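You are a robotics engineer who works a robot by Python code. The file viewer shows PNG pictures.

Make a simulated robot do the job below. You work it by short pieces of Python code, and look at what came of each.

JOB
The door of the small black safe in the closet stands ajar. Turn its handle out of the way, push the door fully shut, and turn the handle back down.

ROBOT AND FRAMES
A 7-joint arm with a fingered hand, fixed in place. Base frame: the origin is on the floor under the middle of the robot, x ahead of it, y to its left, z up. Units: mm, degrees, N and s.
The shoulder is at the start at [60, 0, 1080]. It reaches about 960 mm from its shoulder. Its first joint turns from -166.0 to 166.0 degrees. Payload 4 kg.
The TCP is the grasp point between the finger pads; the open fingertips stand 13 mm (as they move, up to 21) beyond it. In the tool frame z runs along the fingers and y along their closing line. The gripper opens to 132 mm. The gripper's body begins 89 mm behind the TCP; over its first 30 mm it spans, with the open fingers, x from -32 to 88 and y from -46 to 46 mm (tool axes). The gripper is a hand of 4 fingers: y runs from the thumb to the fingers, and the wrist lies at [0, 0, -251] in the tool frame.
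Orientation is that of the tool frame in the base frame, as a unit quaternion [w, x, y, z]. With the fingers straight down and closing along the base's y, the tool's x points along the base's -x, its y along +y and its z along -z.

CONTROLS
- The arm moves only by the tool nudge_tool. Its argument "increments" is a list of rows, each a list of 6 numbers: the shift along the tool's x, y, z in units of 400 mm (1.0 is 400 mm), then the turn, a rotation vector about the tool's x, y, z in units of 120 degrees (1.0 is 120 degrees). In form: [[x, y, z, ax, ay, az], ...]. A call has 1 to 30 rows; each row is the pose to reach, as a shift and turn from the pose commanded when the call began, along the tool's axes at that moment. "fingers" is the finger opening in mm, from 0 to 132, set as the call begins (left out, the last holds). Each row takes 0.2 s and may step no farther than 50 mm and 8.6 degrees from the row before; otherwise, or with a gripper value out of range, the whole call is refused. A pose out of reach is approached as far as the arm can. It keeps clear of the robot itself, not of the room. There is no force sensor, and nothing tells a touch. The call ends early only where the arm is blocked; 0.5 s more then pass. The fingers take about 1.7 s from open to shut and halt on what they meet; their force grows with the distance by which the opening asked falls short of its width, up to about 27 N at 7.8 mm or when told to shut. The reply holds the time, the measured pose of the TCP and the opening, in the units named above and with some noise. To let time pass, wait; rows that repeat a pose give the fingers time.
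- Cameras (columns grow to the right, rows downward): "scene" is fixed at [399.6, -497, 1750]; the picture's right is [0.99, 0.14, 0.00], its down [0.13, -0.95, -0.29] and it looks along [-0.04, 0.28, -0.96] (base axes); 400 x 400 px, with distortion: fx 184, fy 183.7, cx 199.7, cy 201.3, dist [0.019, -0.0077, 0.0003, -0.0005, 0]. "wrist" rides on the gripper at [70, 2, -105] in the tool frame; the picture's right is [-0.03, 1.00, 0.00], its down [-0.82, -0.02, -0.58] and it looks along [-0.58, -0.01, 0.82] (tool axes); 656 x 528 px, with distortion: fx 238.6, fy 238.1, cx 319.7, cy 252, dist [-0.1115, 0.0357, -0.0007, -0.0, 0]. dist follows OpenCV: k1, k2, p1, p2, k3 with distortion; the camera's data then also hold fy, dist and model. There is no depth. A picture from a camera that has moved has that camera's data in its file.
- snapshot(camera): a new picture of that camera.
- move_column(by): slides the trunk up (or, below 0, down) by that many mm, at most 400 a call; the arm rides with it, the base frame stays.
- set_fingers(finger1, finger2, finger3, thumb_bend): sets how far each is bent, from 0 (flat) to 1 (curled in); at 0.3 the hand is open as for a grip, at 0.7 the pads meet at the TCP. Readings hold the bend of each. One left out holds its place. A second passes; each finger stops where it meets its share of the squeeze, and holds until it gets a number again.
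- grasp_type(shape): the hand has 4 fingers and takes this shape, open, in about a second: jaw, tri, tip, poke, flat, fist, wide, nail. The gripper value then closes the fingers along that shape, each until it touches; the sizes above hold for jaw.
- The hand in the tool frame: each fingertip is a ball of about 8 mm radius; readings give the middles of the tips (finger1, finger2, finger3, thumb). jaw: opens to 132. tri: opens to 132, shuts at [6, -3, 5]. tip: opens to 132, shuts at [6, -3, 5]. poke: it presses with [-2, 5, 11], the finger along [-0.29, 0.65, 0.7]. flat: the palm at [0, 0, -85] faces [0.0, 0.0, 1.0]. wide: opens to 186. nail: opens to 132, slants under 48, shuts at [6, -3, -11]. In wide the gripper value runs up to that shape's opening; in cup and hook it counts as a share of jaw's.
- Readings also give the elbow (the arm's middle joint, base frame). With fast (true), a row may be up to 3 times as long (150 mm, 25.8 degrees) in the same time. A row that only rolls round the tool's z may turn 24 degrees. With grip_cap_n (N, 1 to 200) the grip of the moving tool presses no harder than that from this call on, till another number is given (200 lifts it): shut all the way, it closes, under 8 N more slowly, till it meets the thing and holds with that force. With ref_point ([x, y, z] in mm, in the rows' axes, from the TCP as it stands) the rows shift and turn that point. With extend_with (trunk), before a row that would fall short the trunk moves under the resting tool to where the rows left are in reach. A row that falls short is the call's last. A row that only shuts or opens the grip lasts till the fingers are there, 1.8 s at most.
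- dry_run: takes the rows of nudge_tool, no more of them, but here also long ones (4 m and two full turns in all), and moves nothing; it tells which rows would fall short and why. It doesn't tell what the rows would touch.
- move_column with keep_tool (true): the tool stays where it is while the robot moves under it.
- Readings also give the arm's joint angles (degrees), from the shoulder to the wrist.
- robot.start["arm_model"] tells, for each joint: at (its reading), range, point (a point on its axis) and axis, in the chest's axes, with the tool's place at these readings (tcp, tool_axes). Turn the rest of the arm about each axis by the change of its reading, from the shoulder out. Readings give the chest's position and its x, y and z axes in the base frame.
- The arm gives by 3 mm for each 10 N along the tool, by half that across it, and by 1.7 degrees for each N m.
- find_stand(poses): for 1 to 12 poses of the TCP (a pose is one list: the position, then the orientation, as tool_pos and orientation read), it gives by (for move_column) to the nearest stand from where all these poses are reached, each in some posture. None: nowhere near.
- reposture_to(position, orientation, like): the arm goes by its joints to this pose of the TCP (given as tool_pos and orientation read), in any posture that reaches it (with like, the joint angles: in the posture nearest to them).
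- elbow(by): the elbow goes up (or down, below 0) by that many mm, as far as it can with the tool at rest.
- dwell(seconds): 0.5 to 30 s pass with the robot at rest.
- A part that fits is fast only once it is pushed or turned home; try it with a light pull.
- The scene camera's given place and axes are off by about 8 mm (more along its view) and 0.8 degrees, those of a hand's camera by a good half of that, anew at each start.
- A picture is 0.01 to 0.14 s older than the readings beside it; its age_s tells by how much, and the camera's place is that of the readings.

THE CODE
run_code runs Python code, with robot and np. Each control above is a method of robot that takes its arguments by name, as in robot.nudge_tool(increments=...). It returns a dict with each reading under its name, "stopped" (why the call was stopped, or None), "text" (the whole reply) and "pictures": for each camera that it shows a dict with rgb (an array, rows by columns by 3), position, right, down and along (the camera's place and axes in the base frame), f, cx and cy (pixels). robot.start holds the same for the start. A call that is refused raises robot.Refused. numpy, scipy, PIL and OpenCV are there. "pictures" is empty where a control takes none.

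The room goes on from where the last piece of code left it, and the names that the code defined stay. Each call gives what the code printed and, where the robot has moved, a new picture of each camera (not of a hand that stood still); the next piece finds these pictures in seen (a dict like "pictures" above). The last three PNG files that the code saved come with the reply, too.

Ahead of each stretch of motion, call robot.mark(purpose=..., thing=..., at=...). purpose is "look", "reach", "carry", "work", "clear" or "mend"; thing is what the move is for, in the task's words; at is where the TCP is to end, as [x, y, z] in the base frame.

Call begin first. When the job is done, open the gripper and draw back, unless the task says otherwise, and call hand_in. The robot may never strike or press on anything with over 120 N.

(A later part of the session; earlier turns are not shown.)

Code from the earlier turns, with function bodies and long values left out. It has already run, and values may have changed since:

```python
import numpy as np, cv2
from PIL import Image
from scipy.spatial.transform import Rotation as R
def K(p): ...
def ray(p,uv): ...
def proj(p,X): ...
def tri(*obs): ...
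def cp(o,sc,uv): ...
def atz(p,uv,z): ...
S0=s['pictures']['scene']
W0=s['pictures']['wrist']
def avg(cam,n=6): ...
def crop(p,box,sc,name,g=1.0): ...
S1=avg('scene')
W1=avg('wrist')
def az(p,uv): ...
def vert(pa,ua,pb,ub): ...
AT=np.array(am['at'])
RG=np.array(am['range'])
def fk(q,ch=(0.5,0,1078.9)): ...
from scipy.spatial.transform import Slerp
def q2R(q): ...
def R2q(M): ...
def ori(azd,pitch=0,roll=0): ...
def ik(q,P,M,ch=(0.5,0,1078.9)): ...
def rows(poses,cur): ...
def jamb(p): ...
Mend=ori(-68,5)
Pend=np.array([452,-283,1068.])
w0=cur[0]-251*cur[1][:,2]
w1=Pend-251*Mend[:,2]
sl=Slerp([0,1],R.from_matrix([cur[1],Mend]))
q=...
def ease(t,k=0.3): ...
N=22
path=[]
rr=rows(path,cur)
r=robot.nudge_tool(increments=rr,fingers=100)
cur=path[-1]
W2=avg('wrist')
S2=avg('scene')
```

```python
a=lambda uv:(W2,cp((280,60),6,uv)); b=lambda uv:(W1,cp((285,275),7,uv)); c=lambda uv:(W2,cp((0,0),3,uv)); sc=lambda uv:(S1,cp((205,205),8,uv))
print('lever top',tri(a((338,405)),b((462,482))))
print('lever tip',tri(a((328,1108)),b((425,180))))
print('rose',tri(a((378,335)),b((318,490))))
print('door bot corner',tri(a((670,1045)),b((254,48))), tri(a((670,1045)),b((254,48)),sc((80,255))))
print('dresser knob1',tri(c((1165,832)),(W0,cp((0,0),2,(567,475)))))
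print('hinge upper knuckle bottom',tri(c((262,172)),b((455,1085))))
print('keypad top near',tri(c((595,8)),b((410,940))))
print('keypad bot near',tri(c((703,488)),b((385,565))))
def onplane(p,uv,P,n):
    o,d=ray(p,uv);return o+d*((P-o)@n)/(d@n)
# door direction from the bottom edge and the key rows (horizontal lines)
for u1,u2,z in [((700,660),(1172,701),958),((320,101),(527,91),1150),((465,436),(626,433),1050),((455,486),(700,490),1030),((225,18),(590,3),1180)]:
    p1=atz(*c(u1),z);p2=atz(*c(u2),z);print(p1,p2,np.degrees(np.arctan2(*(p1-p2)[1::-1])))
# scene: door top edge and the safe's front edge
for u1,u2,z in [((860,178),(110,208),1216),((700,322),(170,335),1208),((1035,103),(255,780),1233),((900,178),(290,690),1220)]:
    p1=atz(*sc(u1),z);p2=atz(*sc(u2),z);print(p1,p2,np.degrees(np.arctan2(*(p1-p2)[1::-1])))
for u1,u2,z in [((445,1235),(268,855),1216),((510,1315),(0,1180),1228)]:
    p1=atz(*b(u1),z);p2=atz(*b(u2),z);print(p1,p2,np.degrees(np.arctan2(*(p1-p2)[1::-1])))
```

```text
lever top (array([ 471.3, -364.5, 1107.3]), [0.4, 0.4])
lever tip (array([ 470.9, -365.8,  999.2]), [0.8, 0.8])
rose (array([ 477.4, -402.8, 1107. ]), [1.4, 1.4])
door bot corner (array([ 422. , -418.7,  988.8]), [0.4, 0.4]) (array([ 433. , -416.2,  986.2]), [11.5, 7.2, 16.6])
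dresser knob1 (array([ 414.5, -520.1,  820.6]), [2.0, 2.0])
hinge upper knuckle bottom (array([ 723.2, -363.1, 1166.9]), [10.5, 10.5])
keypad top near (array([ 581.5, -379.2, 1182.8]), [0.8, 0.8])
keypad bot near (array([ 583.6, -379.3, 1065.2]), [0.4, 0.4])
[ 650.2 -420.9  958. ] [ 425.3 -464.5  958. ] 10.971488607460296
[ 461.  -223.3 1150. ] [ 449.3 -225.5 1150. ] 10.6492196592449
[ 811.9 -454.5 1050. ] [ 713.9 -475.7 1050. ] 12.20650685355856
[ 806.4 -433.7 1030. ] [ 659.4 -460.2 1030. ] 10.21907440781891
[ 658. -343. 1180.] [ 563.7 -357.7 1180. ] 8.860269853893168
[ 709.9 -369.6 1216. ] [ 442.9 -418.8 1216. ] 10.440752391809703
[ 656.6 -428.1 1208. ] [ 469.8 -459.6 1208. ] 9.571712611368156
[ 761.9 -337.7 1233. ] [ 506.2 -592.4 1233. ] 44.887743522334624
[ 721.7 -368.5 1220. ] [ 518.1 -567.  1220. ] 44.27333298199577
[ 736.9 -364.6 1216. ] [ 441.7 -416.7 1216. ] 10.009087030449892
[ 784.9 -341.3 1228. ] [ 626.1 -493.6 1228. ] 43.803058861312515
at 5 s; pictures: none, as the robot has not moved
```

```python
from PIL import ImageDraw
def overlay(p,box,sc_,name,pts,g=0.7,rad=None):
    a_=(255*(np.asarray(p['rgb'],float)/255)**g).clip(0,255).astype(np.uint8)
    im=Image.fromarray(a_).crop(box);im=im.resize((im.width*sc_,im.height*sc_),Image.LANCZOS);d=ImageDraw.Draw(im)
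    for X in pts:
        X=np.array(X,float)
        u=(proj(p,X)[0]+.5-box[:2])*sc_
        d.ellipse([u[0]-2,u[1]-2,u[0]+2,u[1]+2],fill='red')
        if rad:
            v=X-p['position'];v/=np.linalg.norm(v);e1=np.cross(v,[0.1,0.2,1]);e1/=np.linalg.norm(e1);e2=np.cross(v,e1)
            cs=[X+rad*(np.cos(t)*e1+np.sin(t)*e2) for t in np.linspace(0,2*np.pi,40)]
            d.line([tuple(x) for x in (proj(p,cs)+.5-box[:2])*sc_],fill='yellow')
    im.save(name)
r2=robot.snapshot(camera='wrist');print(r2['text'])
P2=np.array(r2['tool_pos']);M2=q2R(r2['orientation'])
tips=[P2+M2@np.array(t) for t in r2['fingertips']]
overlay(W2,(160,170,260,300),8,'a.png',tips,0.5,8)
overlay(W2,(400,170,500,300),8,'b.png',tips,0.5,8)
overlay(S2,(195,150,260,215),14,'c.png',tips,0.7,8)
```

```text
taken
Traceback (most recent call last):
  File "code9", line 16, in <module>
    P2=np.array(r2['tool_pos']);M2=q2R(r2['orientation'])
                ~~^^^^^^^^^^^^
KeyError: 'tool_pos'
at 5 s; pictures: none, as the robot has not moved
```

```python
r2=r
P2=np.array(r2['tool_pos']);M2=q2R(r2['orientation'])
tips=[P2+M2@np.array(t) for t in r2['fingertips']]
print(M2.T@(W2['position']-P2), M2.T@W2['right'],M2.T@W2['along'])
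overlay(W2,(160,170,260,300),8,'a.png',tips,0.5,8)
overlay(W2,(400,170,500,300),8,'b.png',tips,0.5,8)
overlay(S2,(195,150,260,215),14,'c.png',tips,0.7,8)
```

```text
[  67.3267115     1.71286575 -104.3315389 ] [-2.43146076e-02  9.99667076e-01 -1.65693667e-04] [-0.57908191 -0.01383006  0.81515879]
at 5 s; pictures: a.png, b.png, c.png
```

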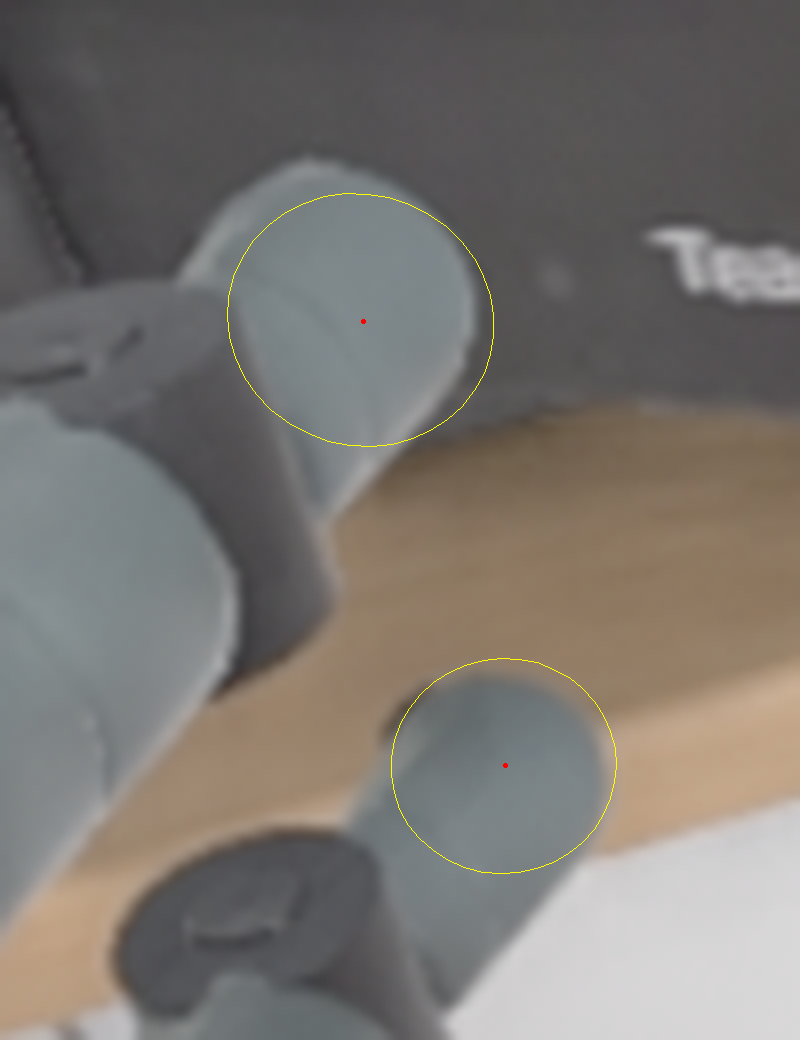

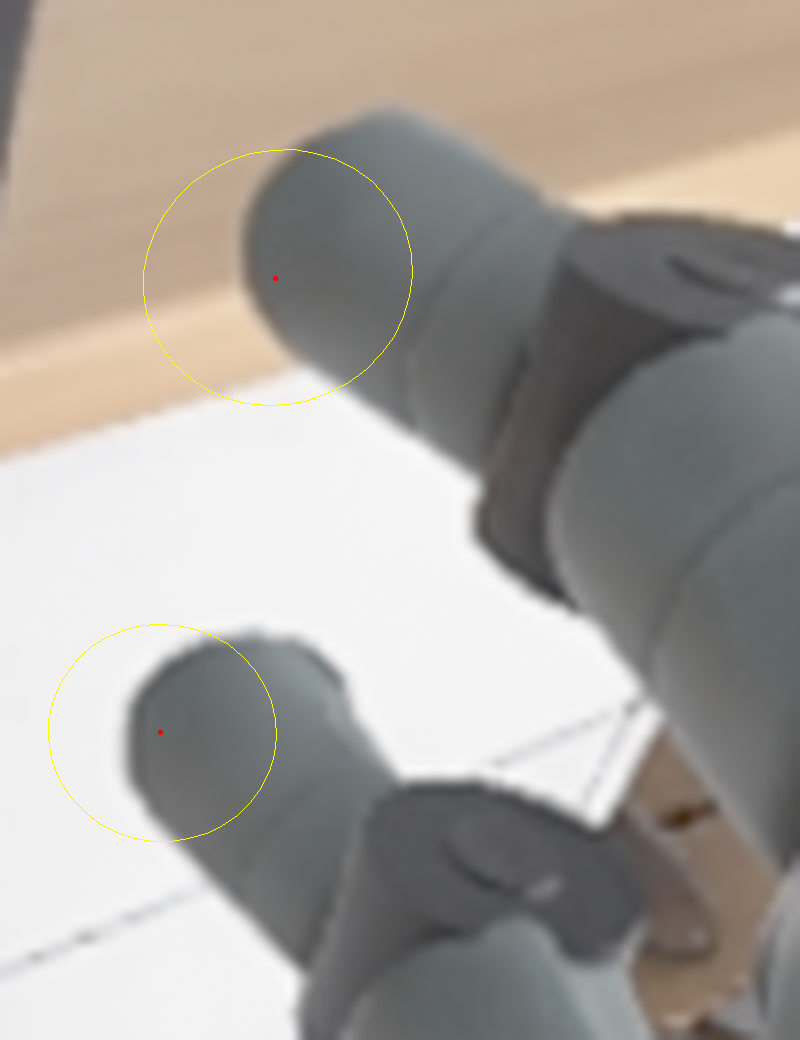

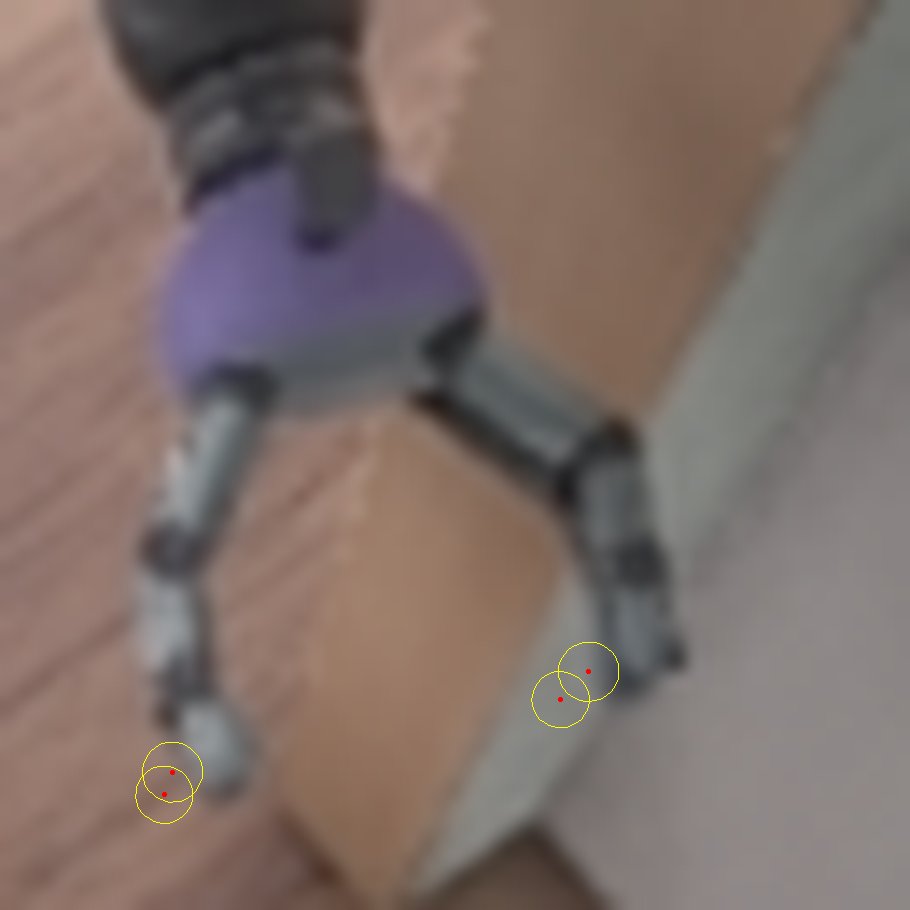

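```python
from scipy.optimize import least_squares
def adj(p,x):
    B=np.stack([p['right'],p['down'],p['along']],1)
    q=dict(p);B2=B@R.from_rotvec(np.radians(x[3:6])).as_matrix()
    q['position']=p['position']+B@x[:3];q['right'],q['down'],q['along']=B2.T;return q
w0c=lambda uv:(W1,cp((0,0),2,uv)); s0c=lambda uv:(S1,cp((0,0),3,uv))
OB={'levtop':[a((338,405)),b((462,482)),sc((203,140))],
'levtip':[a((328,1108)),b((425,180))],
'rose':[a((378,335)),b((318,490))],
'doorbot':[a((670,1045)),b((254,48)),sc((78,258))],
'doortop':[b((268,855)),sc((108,208))],
'safetopH':[b((520,1318)),sc((1040,100))],
'knob':[c((1165,832)),w0c((567,475)),s0c((620,776))],
'kp1':[c((595,8)),b((410,940))],'kp2':[c((703,488)),b((385,565))],
'dresL':[(W1,cp((330,140),4,(188,772))),sc((570,42))],
'dresR':[w0c((218,318)),s0c((397,975)),(W2,(538.5,176))],
'doortopH':[b((445,1235)),sc((888,180))],
'innerTL':[(W1,cp((200,250),5,(165,845))),sc((290,692))],
'dinner':[b((92,862)),sc((160,335))],
}
names=list(OB);X0=np.array([tri(*OB[n])[0] for n in names])
FT=[(S2,tips[0],cp((195,150),14,(222,752))),(S2,tips[3],cp((195,150),14,(640,655)))]
FW=[(tips[3],cp((160,170),8,(335,300))),(tips[2],cp((160,170),8,(485,780))),(tips[0],cp((400,170),8,(375,250))),(tips[1],cp((400,170),8,(240,745)))]
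def cam(p,x): return adj(p,x[:6] if p['rgb'].shape[0]==400 else x[6:12])
def res(x):
    o=[x[:3]/np.array([5,5,9]),x[3:6]/0.6,x[6:9]/3,x[9:12]/0.35]
    X=x[12:].reshape(-1,3)
    for n,Xi in zip(names,X):
        for p,uv in OB[n]: o.append((proj(cam(p,x),Xi)[0]-uv)/1.0)
    for p,t,uv in FT:o.append((proj(cam(p,x),t)[0]-uv)/1.0)
    for t,uv in FW:o.append((proj(cam(W2,x),t)[0]-uv)/4.0)
    return np.concatenate(o)
sol=least_squares(res,np.r_[np.zeros(12),X0.ravel()],loss='soft_l1')
xs=sol.x;print(xs[:12].round(2),sol.cost)
PTS=dict(zip(names,xs[12:].reshape(-1,3)))
for n in names:print(n,PTS[n].round(1),[ (proj(cam(p,xs),PTS[n])[0]-uv).round(1).tolist() for p,uv in OB[n]])
```

```text
[-0.48 -7.07  1.38 -0.85 -1.08  0.36 -2.93 -0.64  6.67 -0.29  0.07  0.25] 12.762147731238084
levtop [ 475.5 -368.5 1102.4] [[-0.2, -0.2], [-0.4, -0.9], [-0.2, -0.8]]
levtip [ 475.5 -368.6  995.7] [[0.0, 0.1], [-0.1, 0.2]]
rose [ 482.  -406.2 1103.1] [[0.1, 0.2], [0.0, 0.7]]
doorbot [ 426.6 -420.9  984.8] [[-0.2, -0.1], [0.2, -0.0], [-1.7, 0.2]]
doortop [ 431.2 -420.3 1217.9] [[-0.2, -0.0], [0.1, -0.5]]
safetopH [ 745.6 -345.4 1235.3] [[0.8, 0.1], [-0.1, 1.3]]
knob [ 418.6 -520.1  818.5] [[0.5, 0.4], [0.3, 0.6], [0.6, 2.1]]
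kp1 [ 585.8 -383.5 1178.8] [[-0.0, -0.0], [-0.1, -0.1]]
kp2 [ 587.6 -382.9 1061.2] [[-0.1, -0.1], [-0.0, -0.4]]
dresL [ 698.3 -257.4  925.4] [[0.4, 0.0], [-0.0, 0.6]]
dresR [ 162.4 -785.4  951.1] [[0.2, 0.2], [-0.6, 0.2], [0.0, 0.1]]
doortopH [ 701.4 -372.6 1222.5] [[-0.4, -0.0], [0.1, -0.6]]
innerTL [ 507.4 -568.  1222.1] [[-0.4, -0.1], [0.3, -0.6]]
dinner [ 455.3 -458.6 1209.2] [[-0.5, -0.1], [0.3, -1.5]]
at 5 s; pictures: none, as the robot has not moved
```

```python
C=lambda o:(cam(o[0],xs),o[1])
print('knuckle',vert(*C(c((264,172))),*C(b((463,1160)))),vert(*C(c((440,515))),*C(b((463,1160)))),vert(*C(c((440,515))),*C(sc((880,162)))))
for u1,u2,z in [((860,178),(110,208),1220),((1035,103),(255,780),1235),((900,178),(290,690),1222),((975,125),(262,735),1232)]:
    p1=atz(*C(sc(u1)),z);p2=atz(*C(sc(u2)),z);print(p1,p2,np.degrees(np.arctan2(*(p1-p2)[1::-1])))
for u1,u2,z in [((445,1235),(268,855),1220),((510,1315),(0,1180),1232)]:
    p1=atz(*C(b(u1)),z);p2=atz(*C(b(u2)),z);print(p1,p2,np.degrees(np.arctan2(*(p1-p2)[1::-1])))
p1=atz(*C(c((700,660))),985);p2=atz(*C(c((1172,701))),985);print(p1,p2,np.degrees(np.arctan2(*(p1-p2)[1::-1])))
JA=vert(*C(s0c((725,295))),*C(w0c((925,485))))[0];JB=vert(*C(s0c((770,450))),*C(w0c((880,590))))[0];print('jamb',JA,JB)
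def jamb(p):
    a_=JA[:2];b_=JB[:2];t=np.clip((p[:2]-a_)@(b_-a_)/((b_-a_)@(b_-a_)),0,1)
    return np.linalg.norm(p[:2]-a_-t*(b_-a_))
HUB=np.array([475.5,-368.5,1102.5]);DA=10.2
HINGE=np.array([705,-366,0.])
nin=np.array([np.sin(np.radians(DA)),-np.cos(np.radians(DA)),0])
Mg=ori(DA-90,11);Pg=HUB+[0,0,-60]+1.0*Mg[:,2]
def pose(h,d,P=None,M=None):
    P=Pg if P is None else P;M=Mg if M is None else M
    Rh=R.from_rotvec(nin*np.radians(h)).as_matrix();Rd=R.from_rotvec([0,0,np.radians(d)]).as_matrix()
    p=HUB+Rh@(P-HUB);return HINGE+Rd@(p-HINGE),Rd@Rh@M
q=np.array(r['joint angles'])
for h,d in [(0,0),(30,0),(60,0),(90,0),(90,12),(90,24),(90,34),(60,34),(30,34),(0,34)]:
    p,m=pose(h,d);q=ik(q,p,m);w=p-251*m[:,2];print(h,d,p.round(),w.round(),round(jamb(w)),q.round())
```

```text
knuckle (array([ 708., -364., 1153.]), array([ 708., -364., 1201.])) (array([ 708., -364., 1048.]), array([ 708., -364., 1201.])) (array([ 709., -364., 1048.]), array([ 709., -364., 1205.]))
[ 693.  -374.5 1220. ] [ 431.7 -421.8 1220. ] 10.260459569066763
[ 744.4 -343.  1235. ] [ 495.3 -594.2 1235. ] 45.240496562752114
[ 705.6 -373.  1222. ] [ 506.8 -569.  1222. ] 44.59365376669096
[ 725.8 -352.9 1232. ] [ 497.  -581.8 1232. ] 45.012518195018885
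[ 712.7 -371.  1220. ] [ 426.1 -420.  1220. ] 9.70205210410647
[ 757.5 -349.  1232. ] [ 600.3 -493.3 1232. ] 42.55003306670201
[ 614.3 -385.8  985. ] [ 427.4 -420.9  985. ] 10.636312639629933
jamb [ 452.  -17. 1288.] [ 537. -110. 1164.]
0 0 [ 476. -369. 1042.] [ 432. -127. 1090.] 89 [  49.   37.   37.  125. -119.   86. -121.]
30 0 [ 505. -364. 1050.] [ 438. -126. 1092.] 84 [  52.   39.   41.  124. -125.   86.  -94.]
60 0 [ 527. -360. 1072.] [ 443. -125. 1096.] 80 [  54.   40.   45.  123. -131.   89.  -67.]
90 0 [ 535. -359. 1102.] [ 444. -125. 1102.] 79 [  58.   42.   50.  123. -137.   94.  -40.]
90 12 [ 537. -394. 1102.] [ 400. -184. 1102.] 151 [  68.   39.   48.  126. -153.   81.  -36.]
90 24 [ 547. -429. 1103.] [ 369. -252. 1103.] 220 [  77.   39.   47.  124. -173.   67.  -31.]
90 34 [ 560. -455. 1102.] [ 354. -312. 1102.] 273 [  83.   43.   47.  118. -191.   55.  -24.]
60 34 [ 554. -461. 1072.] [ 353. -313. 1096.] 274 [  75.   39.   35.  118. -189.   52.  -46.]
30 34 [ 538. -476. 1050.] [ 349. -316. 1092.] 279 [  66.   36.   23.  118. -186.   51.  -70.]
0 34 [ 517. -497. 1042.] [ 345. -320. 1090.] 285 [  57.   35.   11.  118. -182.   51.  -96.]
at 5 s; pictures: none, as the robot has not moved
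```

```python
HINGE=np.array([708,-364.5,0.])
for H in (90,60,-50):
    seq=[pose(h*H/90,d) for h,d in [(0,0),(22,0),(45,0),(68,0),(90,0),(90,5),(90,10),(90,15),(90,20),(90,25),(90,30),(90,35),(68,35),(45,35),(22,35),(0,35)]]
    p,m=seq[-1];seq.append((p-100*m[:,2],m))
    o=robot.dry_run(increments=rows(seq,cur));print(H,o['text'],[k for k in o])
```

```text
90 would fall short: row 10, 11, 12, 13, 14, 15, 16, 17 (row 10: joint 5 at its end (1 is at the shoulder); short by 19.0 mm and 6.0 degrees; another posture of the arm reaches the last pose; with extend_with the robot looks for a place from which the rows are in reach)
fingertips at the last pose, as now bent (base frame): [[416.0, -479.0, 1079.0], [412.0, -474.0, 1043.0], [493.0, -392.0, 1043.0], [498.0, -397.0, 1079.0]] ['stopped', 'text', 'would fall short', 'fingertips at the last pose, as now bent (base frame)', 'pictures']
60 would fall short: row 10, 11, 12, 13, 14, 15, 16, 17 (row 10: joint 5 at its end (1 is at the shoulder); short by 12.0 mm and 4.0 degrees; another posture of the arm reaches the last pose; with extend_with the robot looks for a place from which the rows are in reach)
fingertips at the last pose, as now bent (base frame): [[416.0, -479.0, 1079.0], [412.0, -474.0, 1043.0], [493.0, -392.0, 1043.0], [498.0, -397.0, 1079.0]] ['stopped', 'text', 'would fall short', 'fingertips at the last pose, as now bent (base frame)', 'pictures']
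-50 would fall short: row 12, 13, 14, 15, 16, 17 (row 12: joint 5, 7 at its end (1 is at the shoulder); short by 24.0 mm and 5.0 degrees; another posture of the arm reaches the last pose; with extend_with the robot looks for a place from which the rows are in reach)
fingertips at the last pose, as now bent (base frame): [[416.0, -479.0, 1079.0], [412.0, -474.0, 1043.0], [493.0, -392.0, 1043.0], [498.0, -397.0, 1079.0]] ['stopped', 'text', 'would fall short', 'fingertips at the last pose, as now bent (base frame)', 'pictures']
at 5 s; pictures: scene, wrist
```

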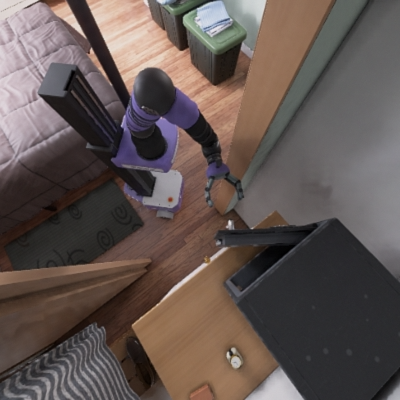

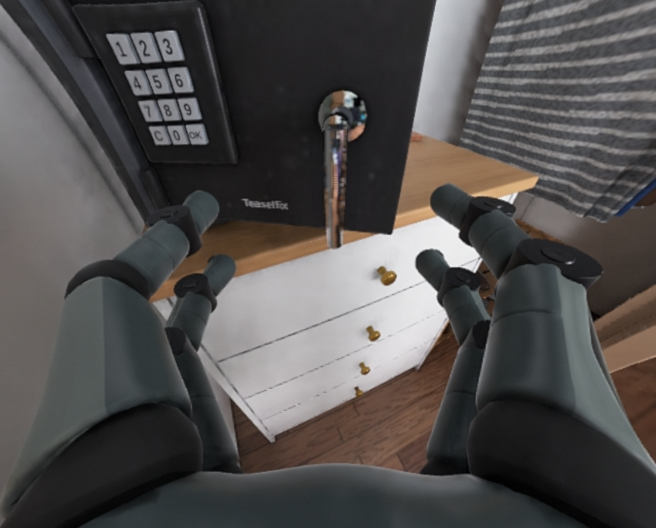

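```python
def nullmove(q,dz,P,M):
    q=np.array(q,float);z0=fk(q)[2][3][2]
    for it in range(400):
        p,m,pts,axs=fk(q)
        if pts[3][2]<=z0+dz:break
        J=np.array([np.r_[np.cross(axs[i],p-pts[i])/300,axs[i]] for i in range(7)]).T
        n=np.linalg.svd(J)[2][-1]
        if fk(q+n*0.5)[2][3][2]>pts[3][2]:n=-n
        q=ik(q+n*0.5,P,M)
    return q
q2=np.array(r['joint angles'])
for dz in (0,-60,-100,-140,-180):
    q=nullmove(q2,dz,*cur);print(dz,q.round(),fk(q)[2][3].round())
    for H in (90,):
        lo=[]
        for h,d in [(0,0),(15,0),(30,0),(45,0),(60,0),(75,0),(90,0),(90,5),(90,10),(90,15),(90,20),(90,25),(90,30),(90,35),(68,35),(45,35),(22,35),(0,35)]:
            q=ik(q,*pose(h*H/90,d));lo.append(q.copy())
        lo=np.array(lo);print('   ',lo.min(0).round(),lo.max(0).round(),fk(q)[2][3].round(),'grasp',lo[0].round())
```

```text
0 [  45.   31.   40.  142. -123.   94. -112.] [ 228. -133. 1383.]
    [  49.   35.   12.  116. -193.   50. -121.] [  84.   44.   51.  126. -119.   95.  -24.] [ 195. -203. 1359.] grasp [  49.   37.   37.  125. -119.   86. -121.]
-60 [  65.   47.   66.  142. -131.  111. -126.] [ 210. -238. 1322.]
    [  67.   42.   39.  116. -184.   48. -133.] [ 100.   69.   78.  126. -129.  112.  -64.] [ 132. -259. 1336.] grasp [  67.   52.   62.  125. -129.  103. -133.]
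-100 [  69.   55.   73.  142. -136.  119. -133.] [ 205. -276. 1282.]
    [  71.   46.   49.  116. -180.   48. -139.] [ 101.   79.   85.  126. -134.  115.  -78.] [ 106. -282. 1317.] grasp [  71.   59.   70.  125. -134.  110. -139.]
-140 [  71.   63.   78.  142. -142.  124. -141.] [ 202. -302. 1242.]
    [  73.   51.   57.  116. -177.   48. -145.] [ 101.   87.   91.  126. -140.  117.  -87.] [  84. -302. 1294.] grasp [  73.   66.   76.  125. -140.  116. -145.]
-180 [  73.   70.   82.  142. -148.  129. -149.] [ 200. -321. 1202.]
    [  74.   57.   64.  116. -182.   49. -152.] [ 101.   94.   97.  126. -146.  120.  -96.] [  63. -321. 1266.] grasp [  75.   73.   81.  125. -146.  120. -152.]
at 5 s; pictures: none, as the robot has not moved
```

```python
CH=np.array([0.4,0,1079.2])
def trunk(q,dz,P,M):
    for t in np.linspace(0,dz,12)[1:]: q=ik(q,P,M,CH+[0,0,t])
    return q
def nullmove(q,dz,P,M,ch):
    q=np.array(q,float);z0=fk(q,ch)[2][3][2]
    for it in range(400):
        p,m,pts,axs=fk(q,ch)
        if pts[3][2]<=z0+dz:break
        J=np.array([np.r_[np.cross(axs[i],p-pts[i])/300,axs[i]] for i in range(7)]).T
        n=np.linalg.svd(J)[2][-1]
        if fk(q+n*0.5,ch)[2][3][2]>pts[3][2]:n=-n
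        q=ik(q+n*1.0,P,M,ch)
    return q
HD=[(0,0),(15,0),(30,0),(45,0),(60,0),(75,0),(90,0),(90,5),(90,10),(90,15),(90,20),(90,25),(90,30),(90,35),(68,35),(45,35),(22,35),(0,35)]
for tz in (0,-150,-250,-350):
  ch=CH+[0,0,tz];qa=trunk(q2,tz,*cur)
  for dz in (0,-60,-120):
    qb=nullmove(qa,dz,*cur,ch)
    for al,be in ((11,0),(6,0)):
        q=qb.copy();M_=ori(DA-90+be,al);lo=[]
        for h,d in HD:
            q=ik(q,*pose(h,d,Pg,M_),ch);lo.append(q.copy())
        lo=np.array(lo);mg=np.minimum(lo-RG[:,0],RG[:,1]-lo).min(0)
        print(tz,dz,al,be,'margins',mg.round(),'min q6',lo[:,5].min().round(),'elbow end',fk(q,ch)[2][3].round())
```

```text
0 0 11 0 margins [ 80.  74.  96.  21. -29.  20.  51.] min q6 50.0 elbow end [ 195. -204. 1359.]
0 0 6 0 margins [ 82.  74.  96.  22. -20.  16.  54.] min q6 57.0 elbow end [ 197. -218. 1347.]
0 -60 11 0 margins [ 65.  49.  69.  21. -20.   3.  39.] min q6 48.0 elbow end [ 132. -259. 1336.]
0 -60 6 0 margins [ 67.  50.  70.  22. -18.  -1.  42.] min q6 56.0 elbow end [ 130. -275. 1319.]
0 -120 11 0 margins [ 63.  35.  59.  21. -14.  -1.  30.] min q6 48.0 elbow end [  95. -292. 1307.]
0 -120 6 0 margins [ 65.  36.  59.  22. -16.  -6.  32.] min q6 56.0 elbow end [  92. -307. 1286.]
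-150 0 11 0 margins [ 72.  91.  90.  29. -24.  42.  31.] min q6 28.0 elbow end [ 142. -132. 1267.]
-150 0 6 0 margins [ 73.  90.  88.  27. -17.  34.  35.] min q6 36.0 elbow end [ 135. -151. 1260.]
-150 -60 11 0 margins [60. 50. 46. 29.  8. 11. 21.] min q6 32.0 elbow end [  63. -220. 1228.]
-150 -60 6 0 margins [62. 53. 48. 27.  0.  7. 25.] min q6 39.0 elbow end [  58. -237. 1215.]
-150 -120 11 0 margins [59. 35. 35. 29.  6.  3.  7.] min q6 41.0 elbow end [  26. -280. 1171.]
-150 -120 6 0 margins [60. 36. 36. 27.  5. -2. 13.] min q6 45.0 elbow end [  24. -293. 1155.]
-250 0 11 0 margins [ 70.  90.  88.  39. -33.  50.  14.] min q6 12.0 elbow end [ 129.  -93. 1182.]
-250 0 6 0 margins [ 72.  93.  88.  36. -18.  44.  19.] min q6 20.0 elbow end [ 118. -108. 1180.]
-250 -60 11 0 margins [-15.  12.  53.  39.  93.  46.   8.] min q6 -69.0 elbow end [407. -28. 961.]
-250 -60 6 0 margins [-19.   1.  55.  36.  85.  41.  20.] min q6 -74.0 elbow end [422. -52. 897.]
-250 -120 11 0 margins [-33.  31.   4.  39. 113.  86. -47.] min q6 -29.0 elbow end [ 204.  -37. 1170.]
-250 -120 6 0 margins [-30.  22.   4.  36. 120.  85. -45.] min q6 -30.0 elbow end [ 222.  -31. 1163.]
-350 0 11 0 margins [ 68.  87.  83.  53. -38.  51.  -5.] min q6 -6.0 elbow end [ 106.  -97. 1085.]
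-350 0 6 0 margins [77. 89. 94. 49. -7. 49.  1.] min q6 4.0 elbow end [ 106.  -93. 1086.]
-350 -60 11 0 margins [-86.  40. -60.  53.  13.  85. -34.] min q6 -10.0 elbow end [ 123.  -81. 1087.]
-350 -60 6 0 margins [-72.  35. -46.  49. 105.  92. -37.] min q6 -8.0 elbow end [ 135.  -67. 1087.]
-350 -120 11 0 margins [ -10.   22.   54.   53.   48.   63. -162.] min q6 17.0 elbow end [323. -11. 992.]
-350 -120 6 0 margins [ -12.   16.   61.   49.   40.   58. -164.] min q6 21.0 elbow end [355. -13. 955.]
at 5 s; pictures: none, as the robot has not moved
```

```python
def pose2(h,d,al,ga,rad=60,dep=3):
    # al: tilt about the closing line; ga: roll round the rod's own axis
    M_=ori(DA-90+ga,al);P_=HUB+[0,0,-rad]+dep*M_[:,2]
    return pose(h,d,P_,M_)
def trial(al0,al1,ga1,dz=0,tz=0,H=90,rad=60,show=False):
    ch=CH+[0,0,tz];q=trunk(q2,tz,*cur) if tz else q2.copy()
    if dz:q=nullmove(q,dz,*cur,ch)
    lo=[];seq=[];jm=[]
    for h,d in HD:
        t=d/35;p,m=pose2(h*H/90,d,al0+(al1-al0)*t,ga1*t,rad);seq.append((p,m))
        q=ik(q,p,m,ch);lo.append(q.copy());jm.append(jamb(p-251*m[:,2]))
    lo=np.array(lo);mg=np.minimum(lo-RG[:,0],RG[:,1]-lo).min(0)
    print((al0,al1,ga1,dz,tz,H),'margins',mg.round(),'q5 closed',lo[-5:,4].round(),'jamb',round(min(jm)))
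    return seq
for al0,al1,ga1,dz in [(8,8,-25,0),(8,8,-25,-60),(8,0,-25,0),(8,0,-25,-60),(8,-8,-20,0),(8,-8,-30,0),(8,-15,-20,0),(8,-4,-35,0),(8,-4,-20,-60)]:
    seq=trial(al0,al1,ga1,dz)
    if dz==0: print('      ',robot.dry_run(increments=rows(seq,cur))['text'].split('\n')[0][:130])
```

```text
(8, 8, -25, 0, 0, 90) margins [77. 74. 89. 22. 15. 18. 52.] q5 closed [-147. -141. -136. -136. -140.] jamb 67
       every row is in reach
(8, 8, -25, -60, 0, 90) margins [66. 51. 57. 22.  9.  1. 35.] q5 closed [-129. -131. -135. -141. -147.] jamb 67
(8, 0, -25, 0, 0, 90) margins [82. 73. 90. 22. 17. 18. 52.] q5 closed [-134. -133. -135. -140. -147.] jamb 67
       every row is in reach
(8, 0, -25, -60, 0, 90) margins [70. 51. 56. 22.  8.  1. 39.] q5 closed [-131. -136. -141. -148. -156.] jamb 67
(8, -8, -20, 0, 0, 90) margins [86. 69. 92. 22.  6. 18. 52.] q5 closed [-136. -139. -144. -151. -158.] jamb 67
       every row is in reach
(8, -8, -30, 0, 0, 90) margins [86. 67. 89. 22. 18. 18. 52.] q5 closed [-114. -120. -128. -137. -146.] jamb 67
       every row is in reach
(8, -15, -20, 0, 0, 90) margins [91. 65. 92. 22.  3. 18. 52.] q5 closed [-129. -135. -143. -152. -161.] jamb 67
       every row is in reach
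(8, -4, -35, 0, 0, 90) margins [84. 68. 88. 22. 27. 18. 51.] q5 closed [-100. -110. -119. -128. -137.] jamb 67
       every row is in reach
(8, -4, -20, -60, 0, 90) margins [72. 51. 59. 22. -1.  1. 41.] q5 closed [-140. -145. -151. -157. -165.] jamb 67
at 5 s; pictures: scene, wrist
```

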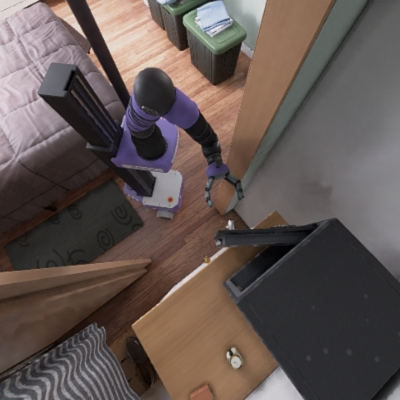

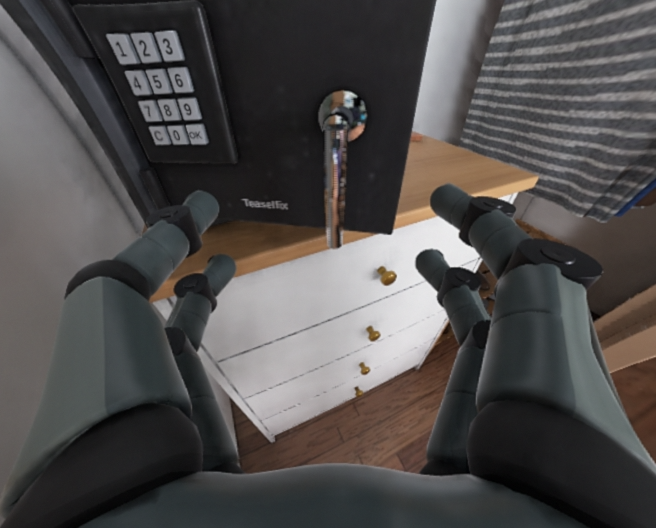

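```python
for H in (90,60):
    seq=trial(10,10,-22,H=H);print(robot.dry_run(increments=rows(seq,cur))['text'].split('\n')[0][:130])
def go(path,fingers=None,**kw):
    global cur,r
    rr=rows(path,cur)
    if fingers is not None: kw['fingers']=fingers
    r=robot.nudge_tool(increments=rr,**kw)
    cur=path[-1]
    P=np.array(r['tool_pos']);M=q2R(r['orientation'])
    print('stopped',r['stopped'],'pos',P,'err(tool)',(cur[1].T@(P-cur[0])).round(1),'rot err',np.degrees(R.from_matrix(cur[1].T@M).as_rotvec()).round(1),'w',r['gripper_width'],r['fingertips'],r['joint angles'])
    return r
def lin(A,B,N,k=0.5,krot=1.0):
    sl=Slerp([0,1],R.from_matrix([A[1],B[1]]));o=[]
    for i in range(1,N+1):
        t=float(np.clip(ease(i/N,k),0,1));o.append((A[0]+(B[0]-A[0])*t,sl(min(1,t*krot)).as_matrix()))
    return o
G=pose2(0,0,10,0,60,3)
robot.mark(purpose='reach',thing='handle of the safe',at=G[0].round().tolist())
go(lin(cur,G,7,0.5,1.2),fingers=50)
```

```text
(10, 10, -22, 0, 0, 90) margins [75. 75. 90. 22.  4. 19. 51.] q5 closed [-160. -152. -145. -142. -143.] jamb 75
every row is in reach
(10, 10, -22, 0, 0, 60) margins [87. 77. 99. 22. 20. 24. 51.] q5 closed [-143. -141. -140. -142. -144.] jamb 77
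every row is in reach
stopped None pos [ 477.4 -371.  1044.1] err(tool) [ 2.1 -1.4 -0.5] rot err [ 0.2 -0.1  0.2] w 48.7 [[18.3, 33.7, 5.9], [-17.4, 32.9, 5.2], [-18.1, -33.2, 6.0], [18.4, -32.6, 6.2]] [49.2, 37.6, 36.9, 124.5, -119.8, 87.0, -120.9]
at 7 s; pictures: scene, wrist
```

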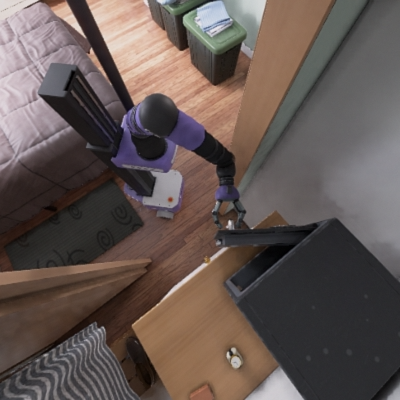

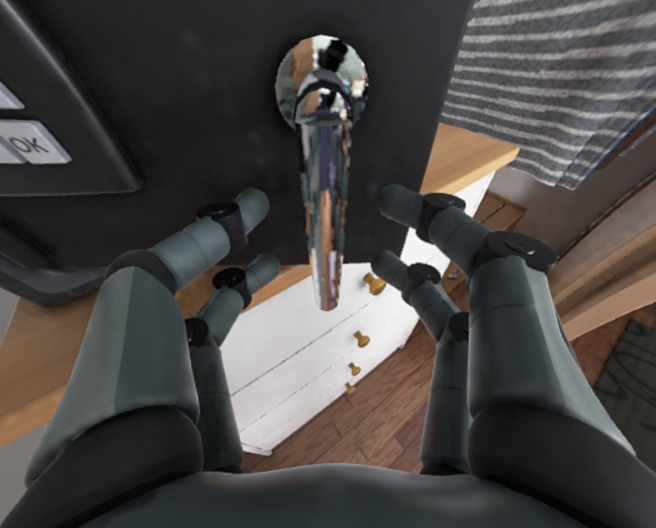

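```python
W3=avg('wrist',4);S3=avg('scene',4)
W3c=cam(W3,xs)
overlay(W3c,(220,20,460,330),4,'a.png',[PTS[k] for k in('levtop','levtip','rose','doorbot')],0.6,8)
overlay(cam(S3,xs),(200,170,280,260),12,'b.png',[PTS[k] for k in('levtop','doortop')]+[np.array(r['tool_pos'])+q2R(r['orientation'])@np.array(t) for t in r['fingertips']],0.7)
print(tri(C(a((378,335))),C(b((318,490))),(W3c,(322,84))))
print(tri(C(a((328,1108))),C(b((425,180))),(W3c,(327.5,302))))
```

```text
(array([ 482.1, -406.2, 1103.8]), [0.5, 1.9, 2.3])
(array([ 475.7, -368.5,  995.4]), [0.4, 0.3, 0.4])
at 7 s; pictures: a.png, b.png
```

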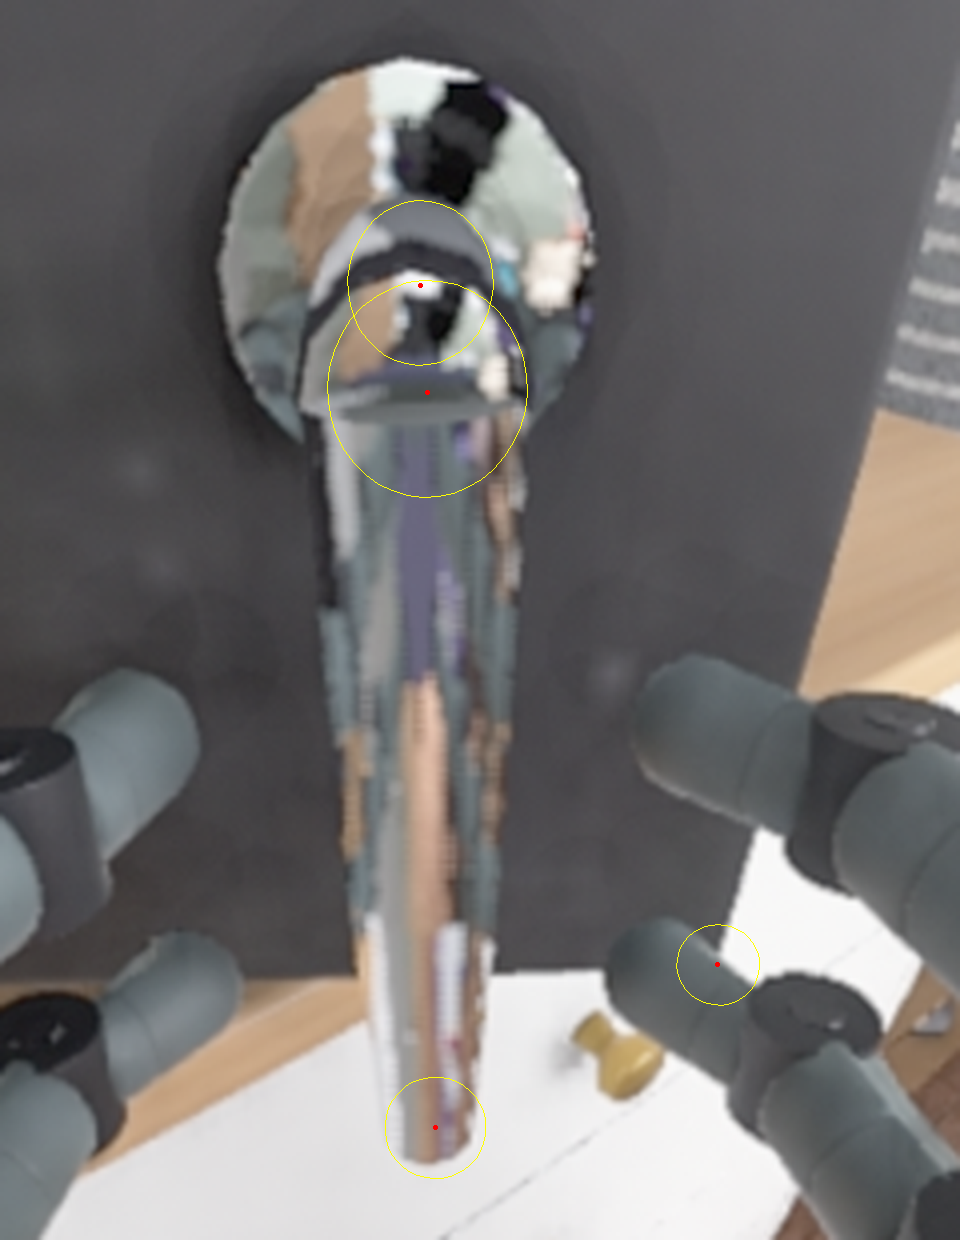

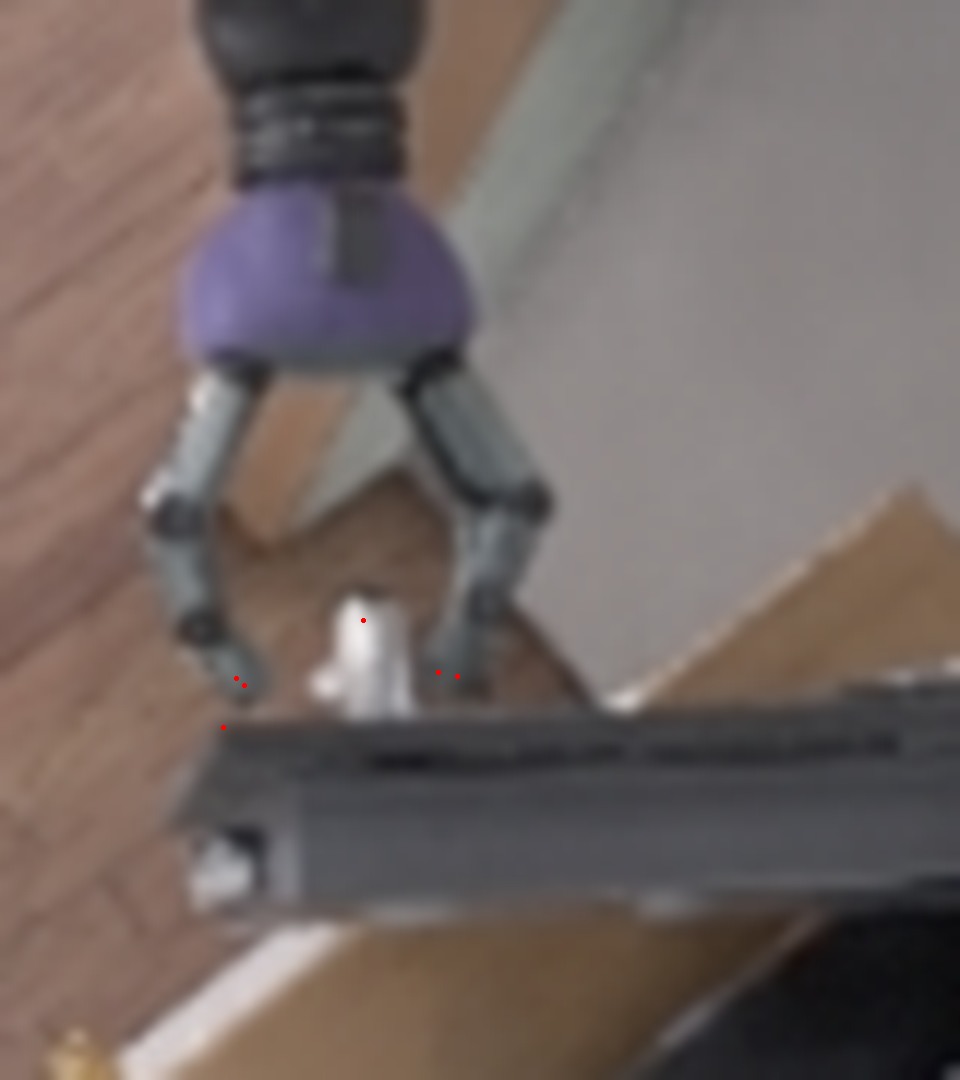

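```python
go([cur],fingers=0)
print(r['text'])
W4=avg('wrist',3);S4=avg('scene',4)
overlay(cam(W4,xs),(220,20,460,330),4,'a.png',[PTS[k] for k in('levtop','levtip','rose','doorbot')],0.6,8)
overlay(cam(S4,xs),(200,170,280,260),12,'b.png',[PTS[k] for k in('levtop','doortop')],0.7)
```

```text
stopped None pos [ 477.2 -370.6 1044.3] err(tool) [ 2.2 -1.3 -1. ] rot err [ 0.3 -0.   0.2] w 2.3 [[18.2, 4.5, 2.2], [-17.9, 3.7, 1.2], [-17.6, -3.8, 1.6], [18.2, -5.0, 3.5]] [49.2, 37.6, 36.9, 124.6, -119.8, 87.0, -120.8]
clock: 8.7
tool_pos: [477.2, -370.6, 1044.3]
orientation: [0.41, 0.588, -0.491, 0.495]
gripper_width: 2.3
shape: jaw
bend: [0.72, 0.73, 0.73, 0.72]
fingertips: [[18.2, 4.5, 2.2], [-17.9, 3.7, 1.2], [-17.6, -3.8, 1.6], [18.2, -5.0, 3.5]]
joint angles: [49.2, 37.6, 36.9, 124.6, -119.8, 87.0, -120.8]
elbow: [239.5, -174.2, 1355.4]
joints allow a turn about the tool's z of: [310.0, -50.0]
trunk travel left (down, up): [-525.0, 65.0]
chest position: [0.4, 0.3, 1078.8]
chest axes: [[1.0, 0.0001, 0.0], [-0.0001, 1.0, -0.0004], [0.0, 0.0004, 1.0]]
at 9 s; pictures: scene, wrist, a.png, b.png
```

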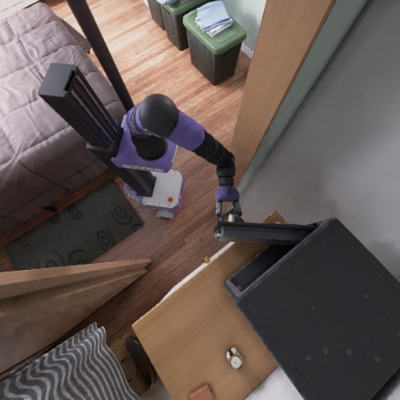

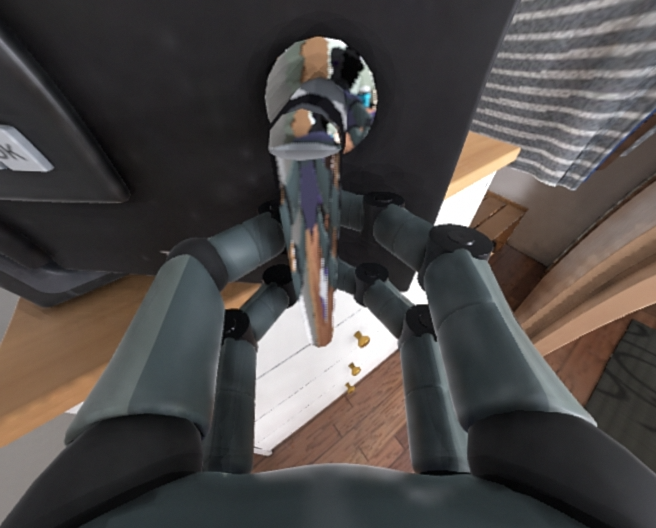

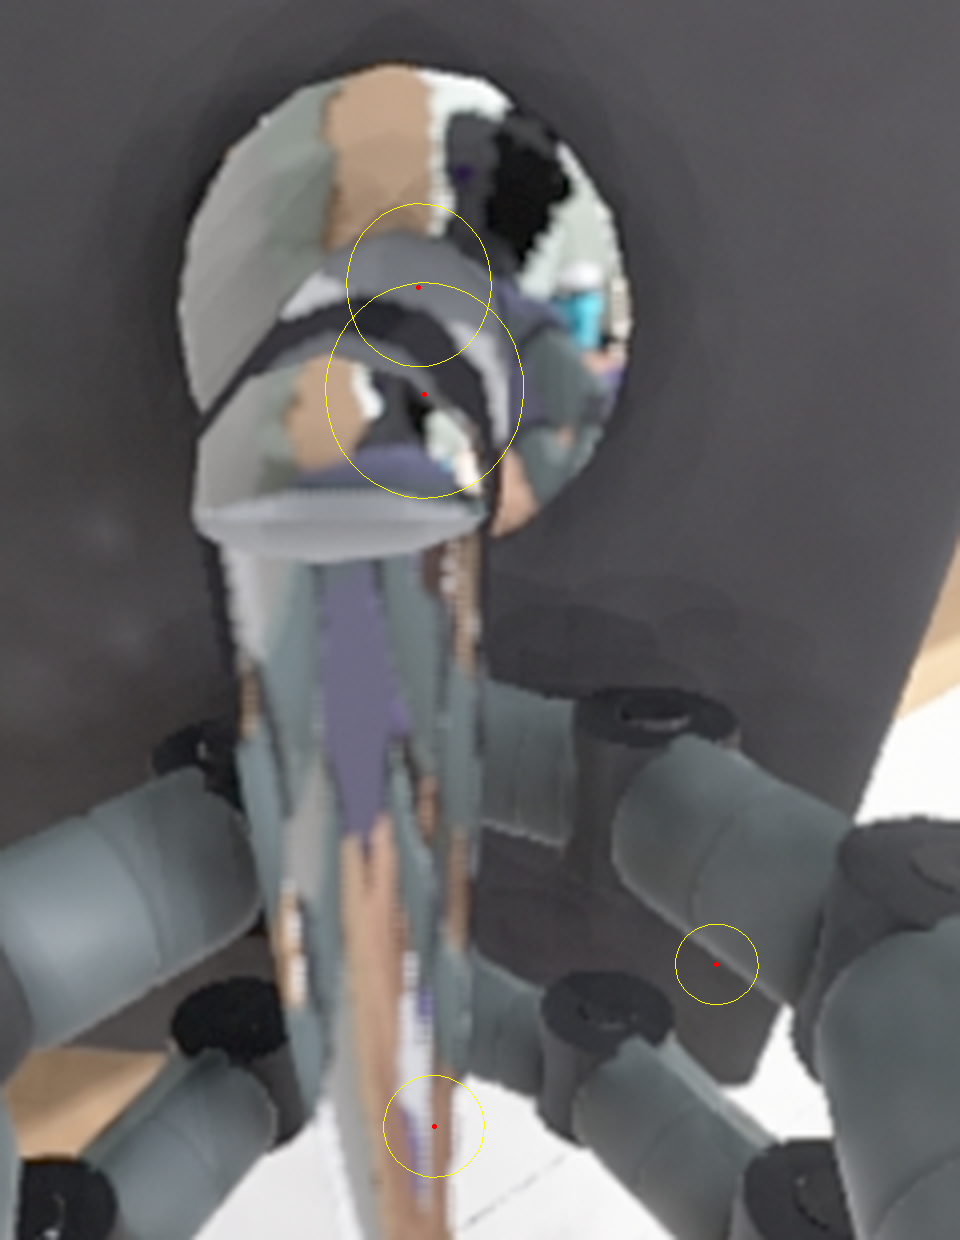

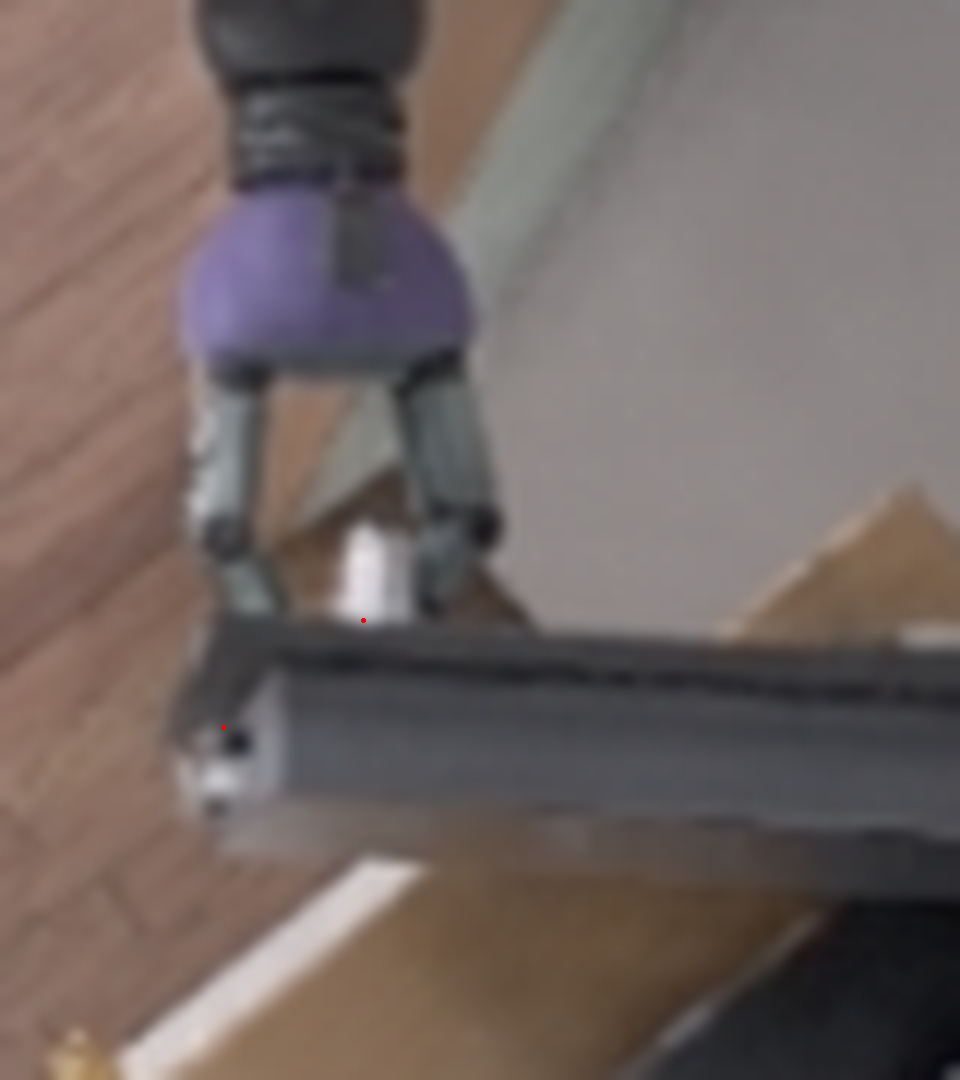

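```python
W4c=cam(W4,xs)
def mv(X,h,d):
    Rh=R.from_rotvec(nin*np.radians(h)).as_matrix();Rd=R.from_rotvec([0,0,np.radians(d)]).as_matrix()
    return HINGE+Rd@(HUB+Rh@(np.array(X)-HUB)-HINGE)
for d in (-5,-5.5,-6,-6.5,-7):
    print(d,[proj(W4c,mv(PTS[k],0,d))[0].round(1) for k in('levtop','levtip','rose','doorbot','kp2')])
print('obs', cp((220,20),4,(342,525)),(321,339),cp((220,20),4,(405,305)),cp((220,20),4,(750,1088)),(130,200))
crop(W4,(130,130,500,430),3,'a.png',0.6)
P4=np.array(r['tool_pos']);M4=q2R(r['orientation'])
for k in('levtop','levtip','rose'):print(k,(M4.T@(mv(PTS[k],0,-6)-P4)).round(1))
```

```text
-5 [array([311.6, 140.8]), array([321.9, 330.1]), array([323.2, 102.3]), array([405.7, 286.1]), array([127.7, 200.1])]
-5.5 [array([309.5, 143.7]), array([321.1, 333.2]), array([322.8, 103.6]), array([406.3, 288.9]), array([126.4, 201.2])]
-6 [array([307.2, 146.7]), array([320.2, 336.5]), array([322.3, 104.9]), array([406.9, 291.8]), array([125.1, 202.3])]
-6.5 [array([304.6, 149.9]), array([319.2, 339.7]), array([321.8, 106.3]), array([407.4, 294.7]), array([123.8, 203.5])]
-7 [array([301.9, 153.2]), array([318.3, 343. ]), array([321.3, 107.7]), array([408. , 297.7]), array([122.4, 204.6])]
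obs (305.125, 150.875) (321, 339) (320.875, 95.875) (407.125, 291.625) (130, 200)
levtop [ 52.7  -4.2 -35.9]
levtip [-52.4  -3.7 -17.2]
rose [60.   0.2  1.4]
at 9 s; pictures: a.png
```

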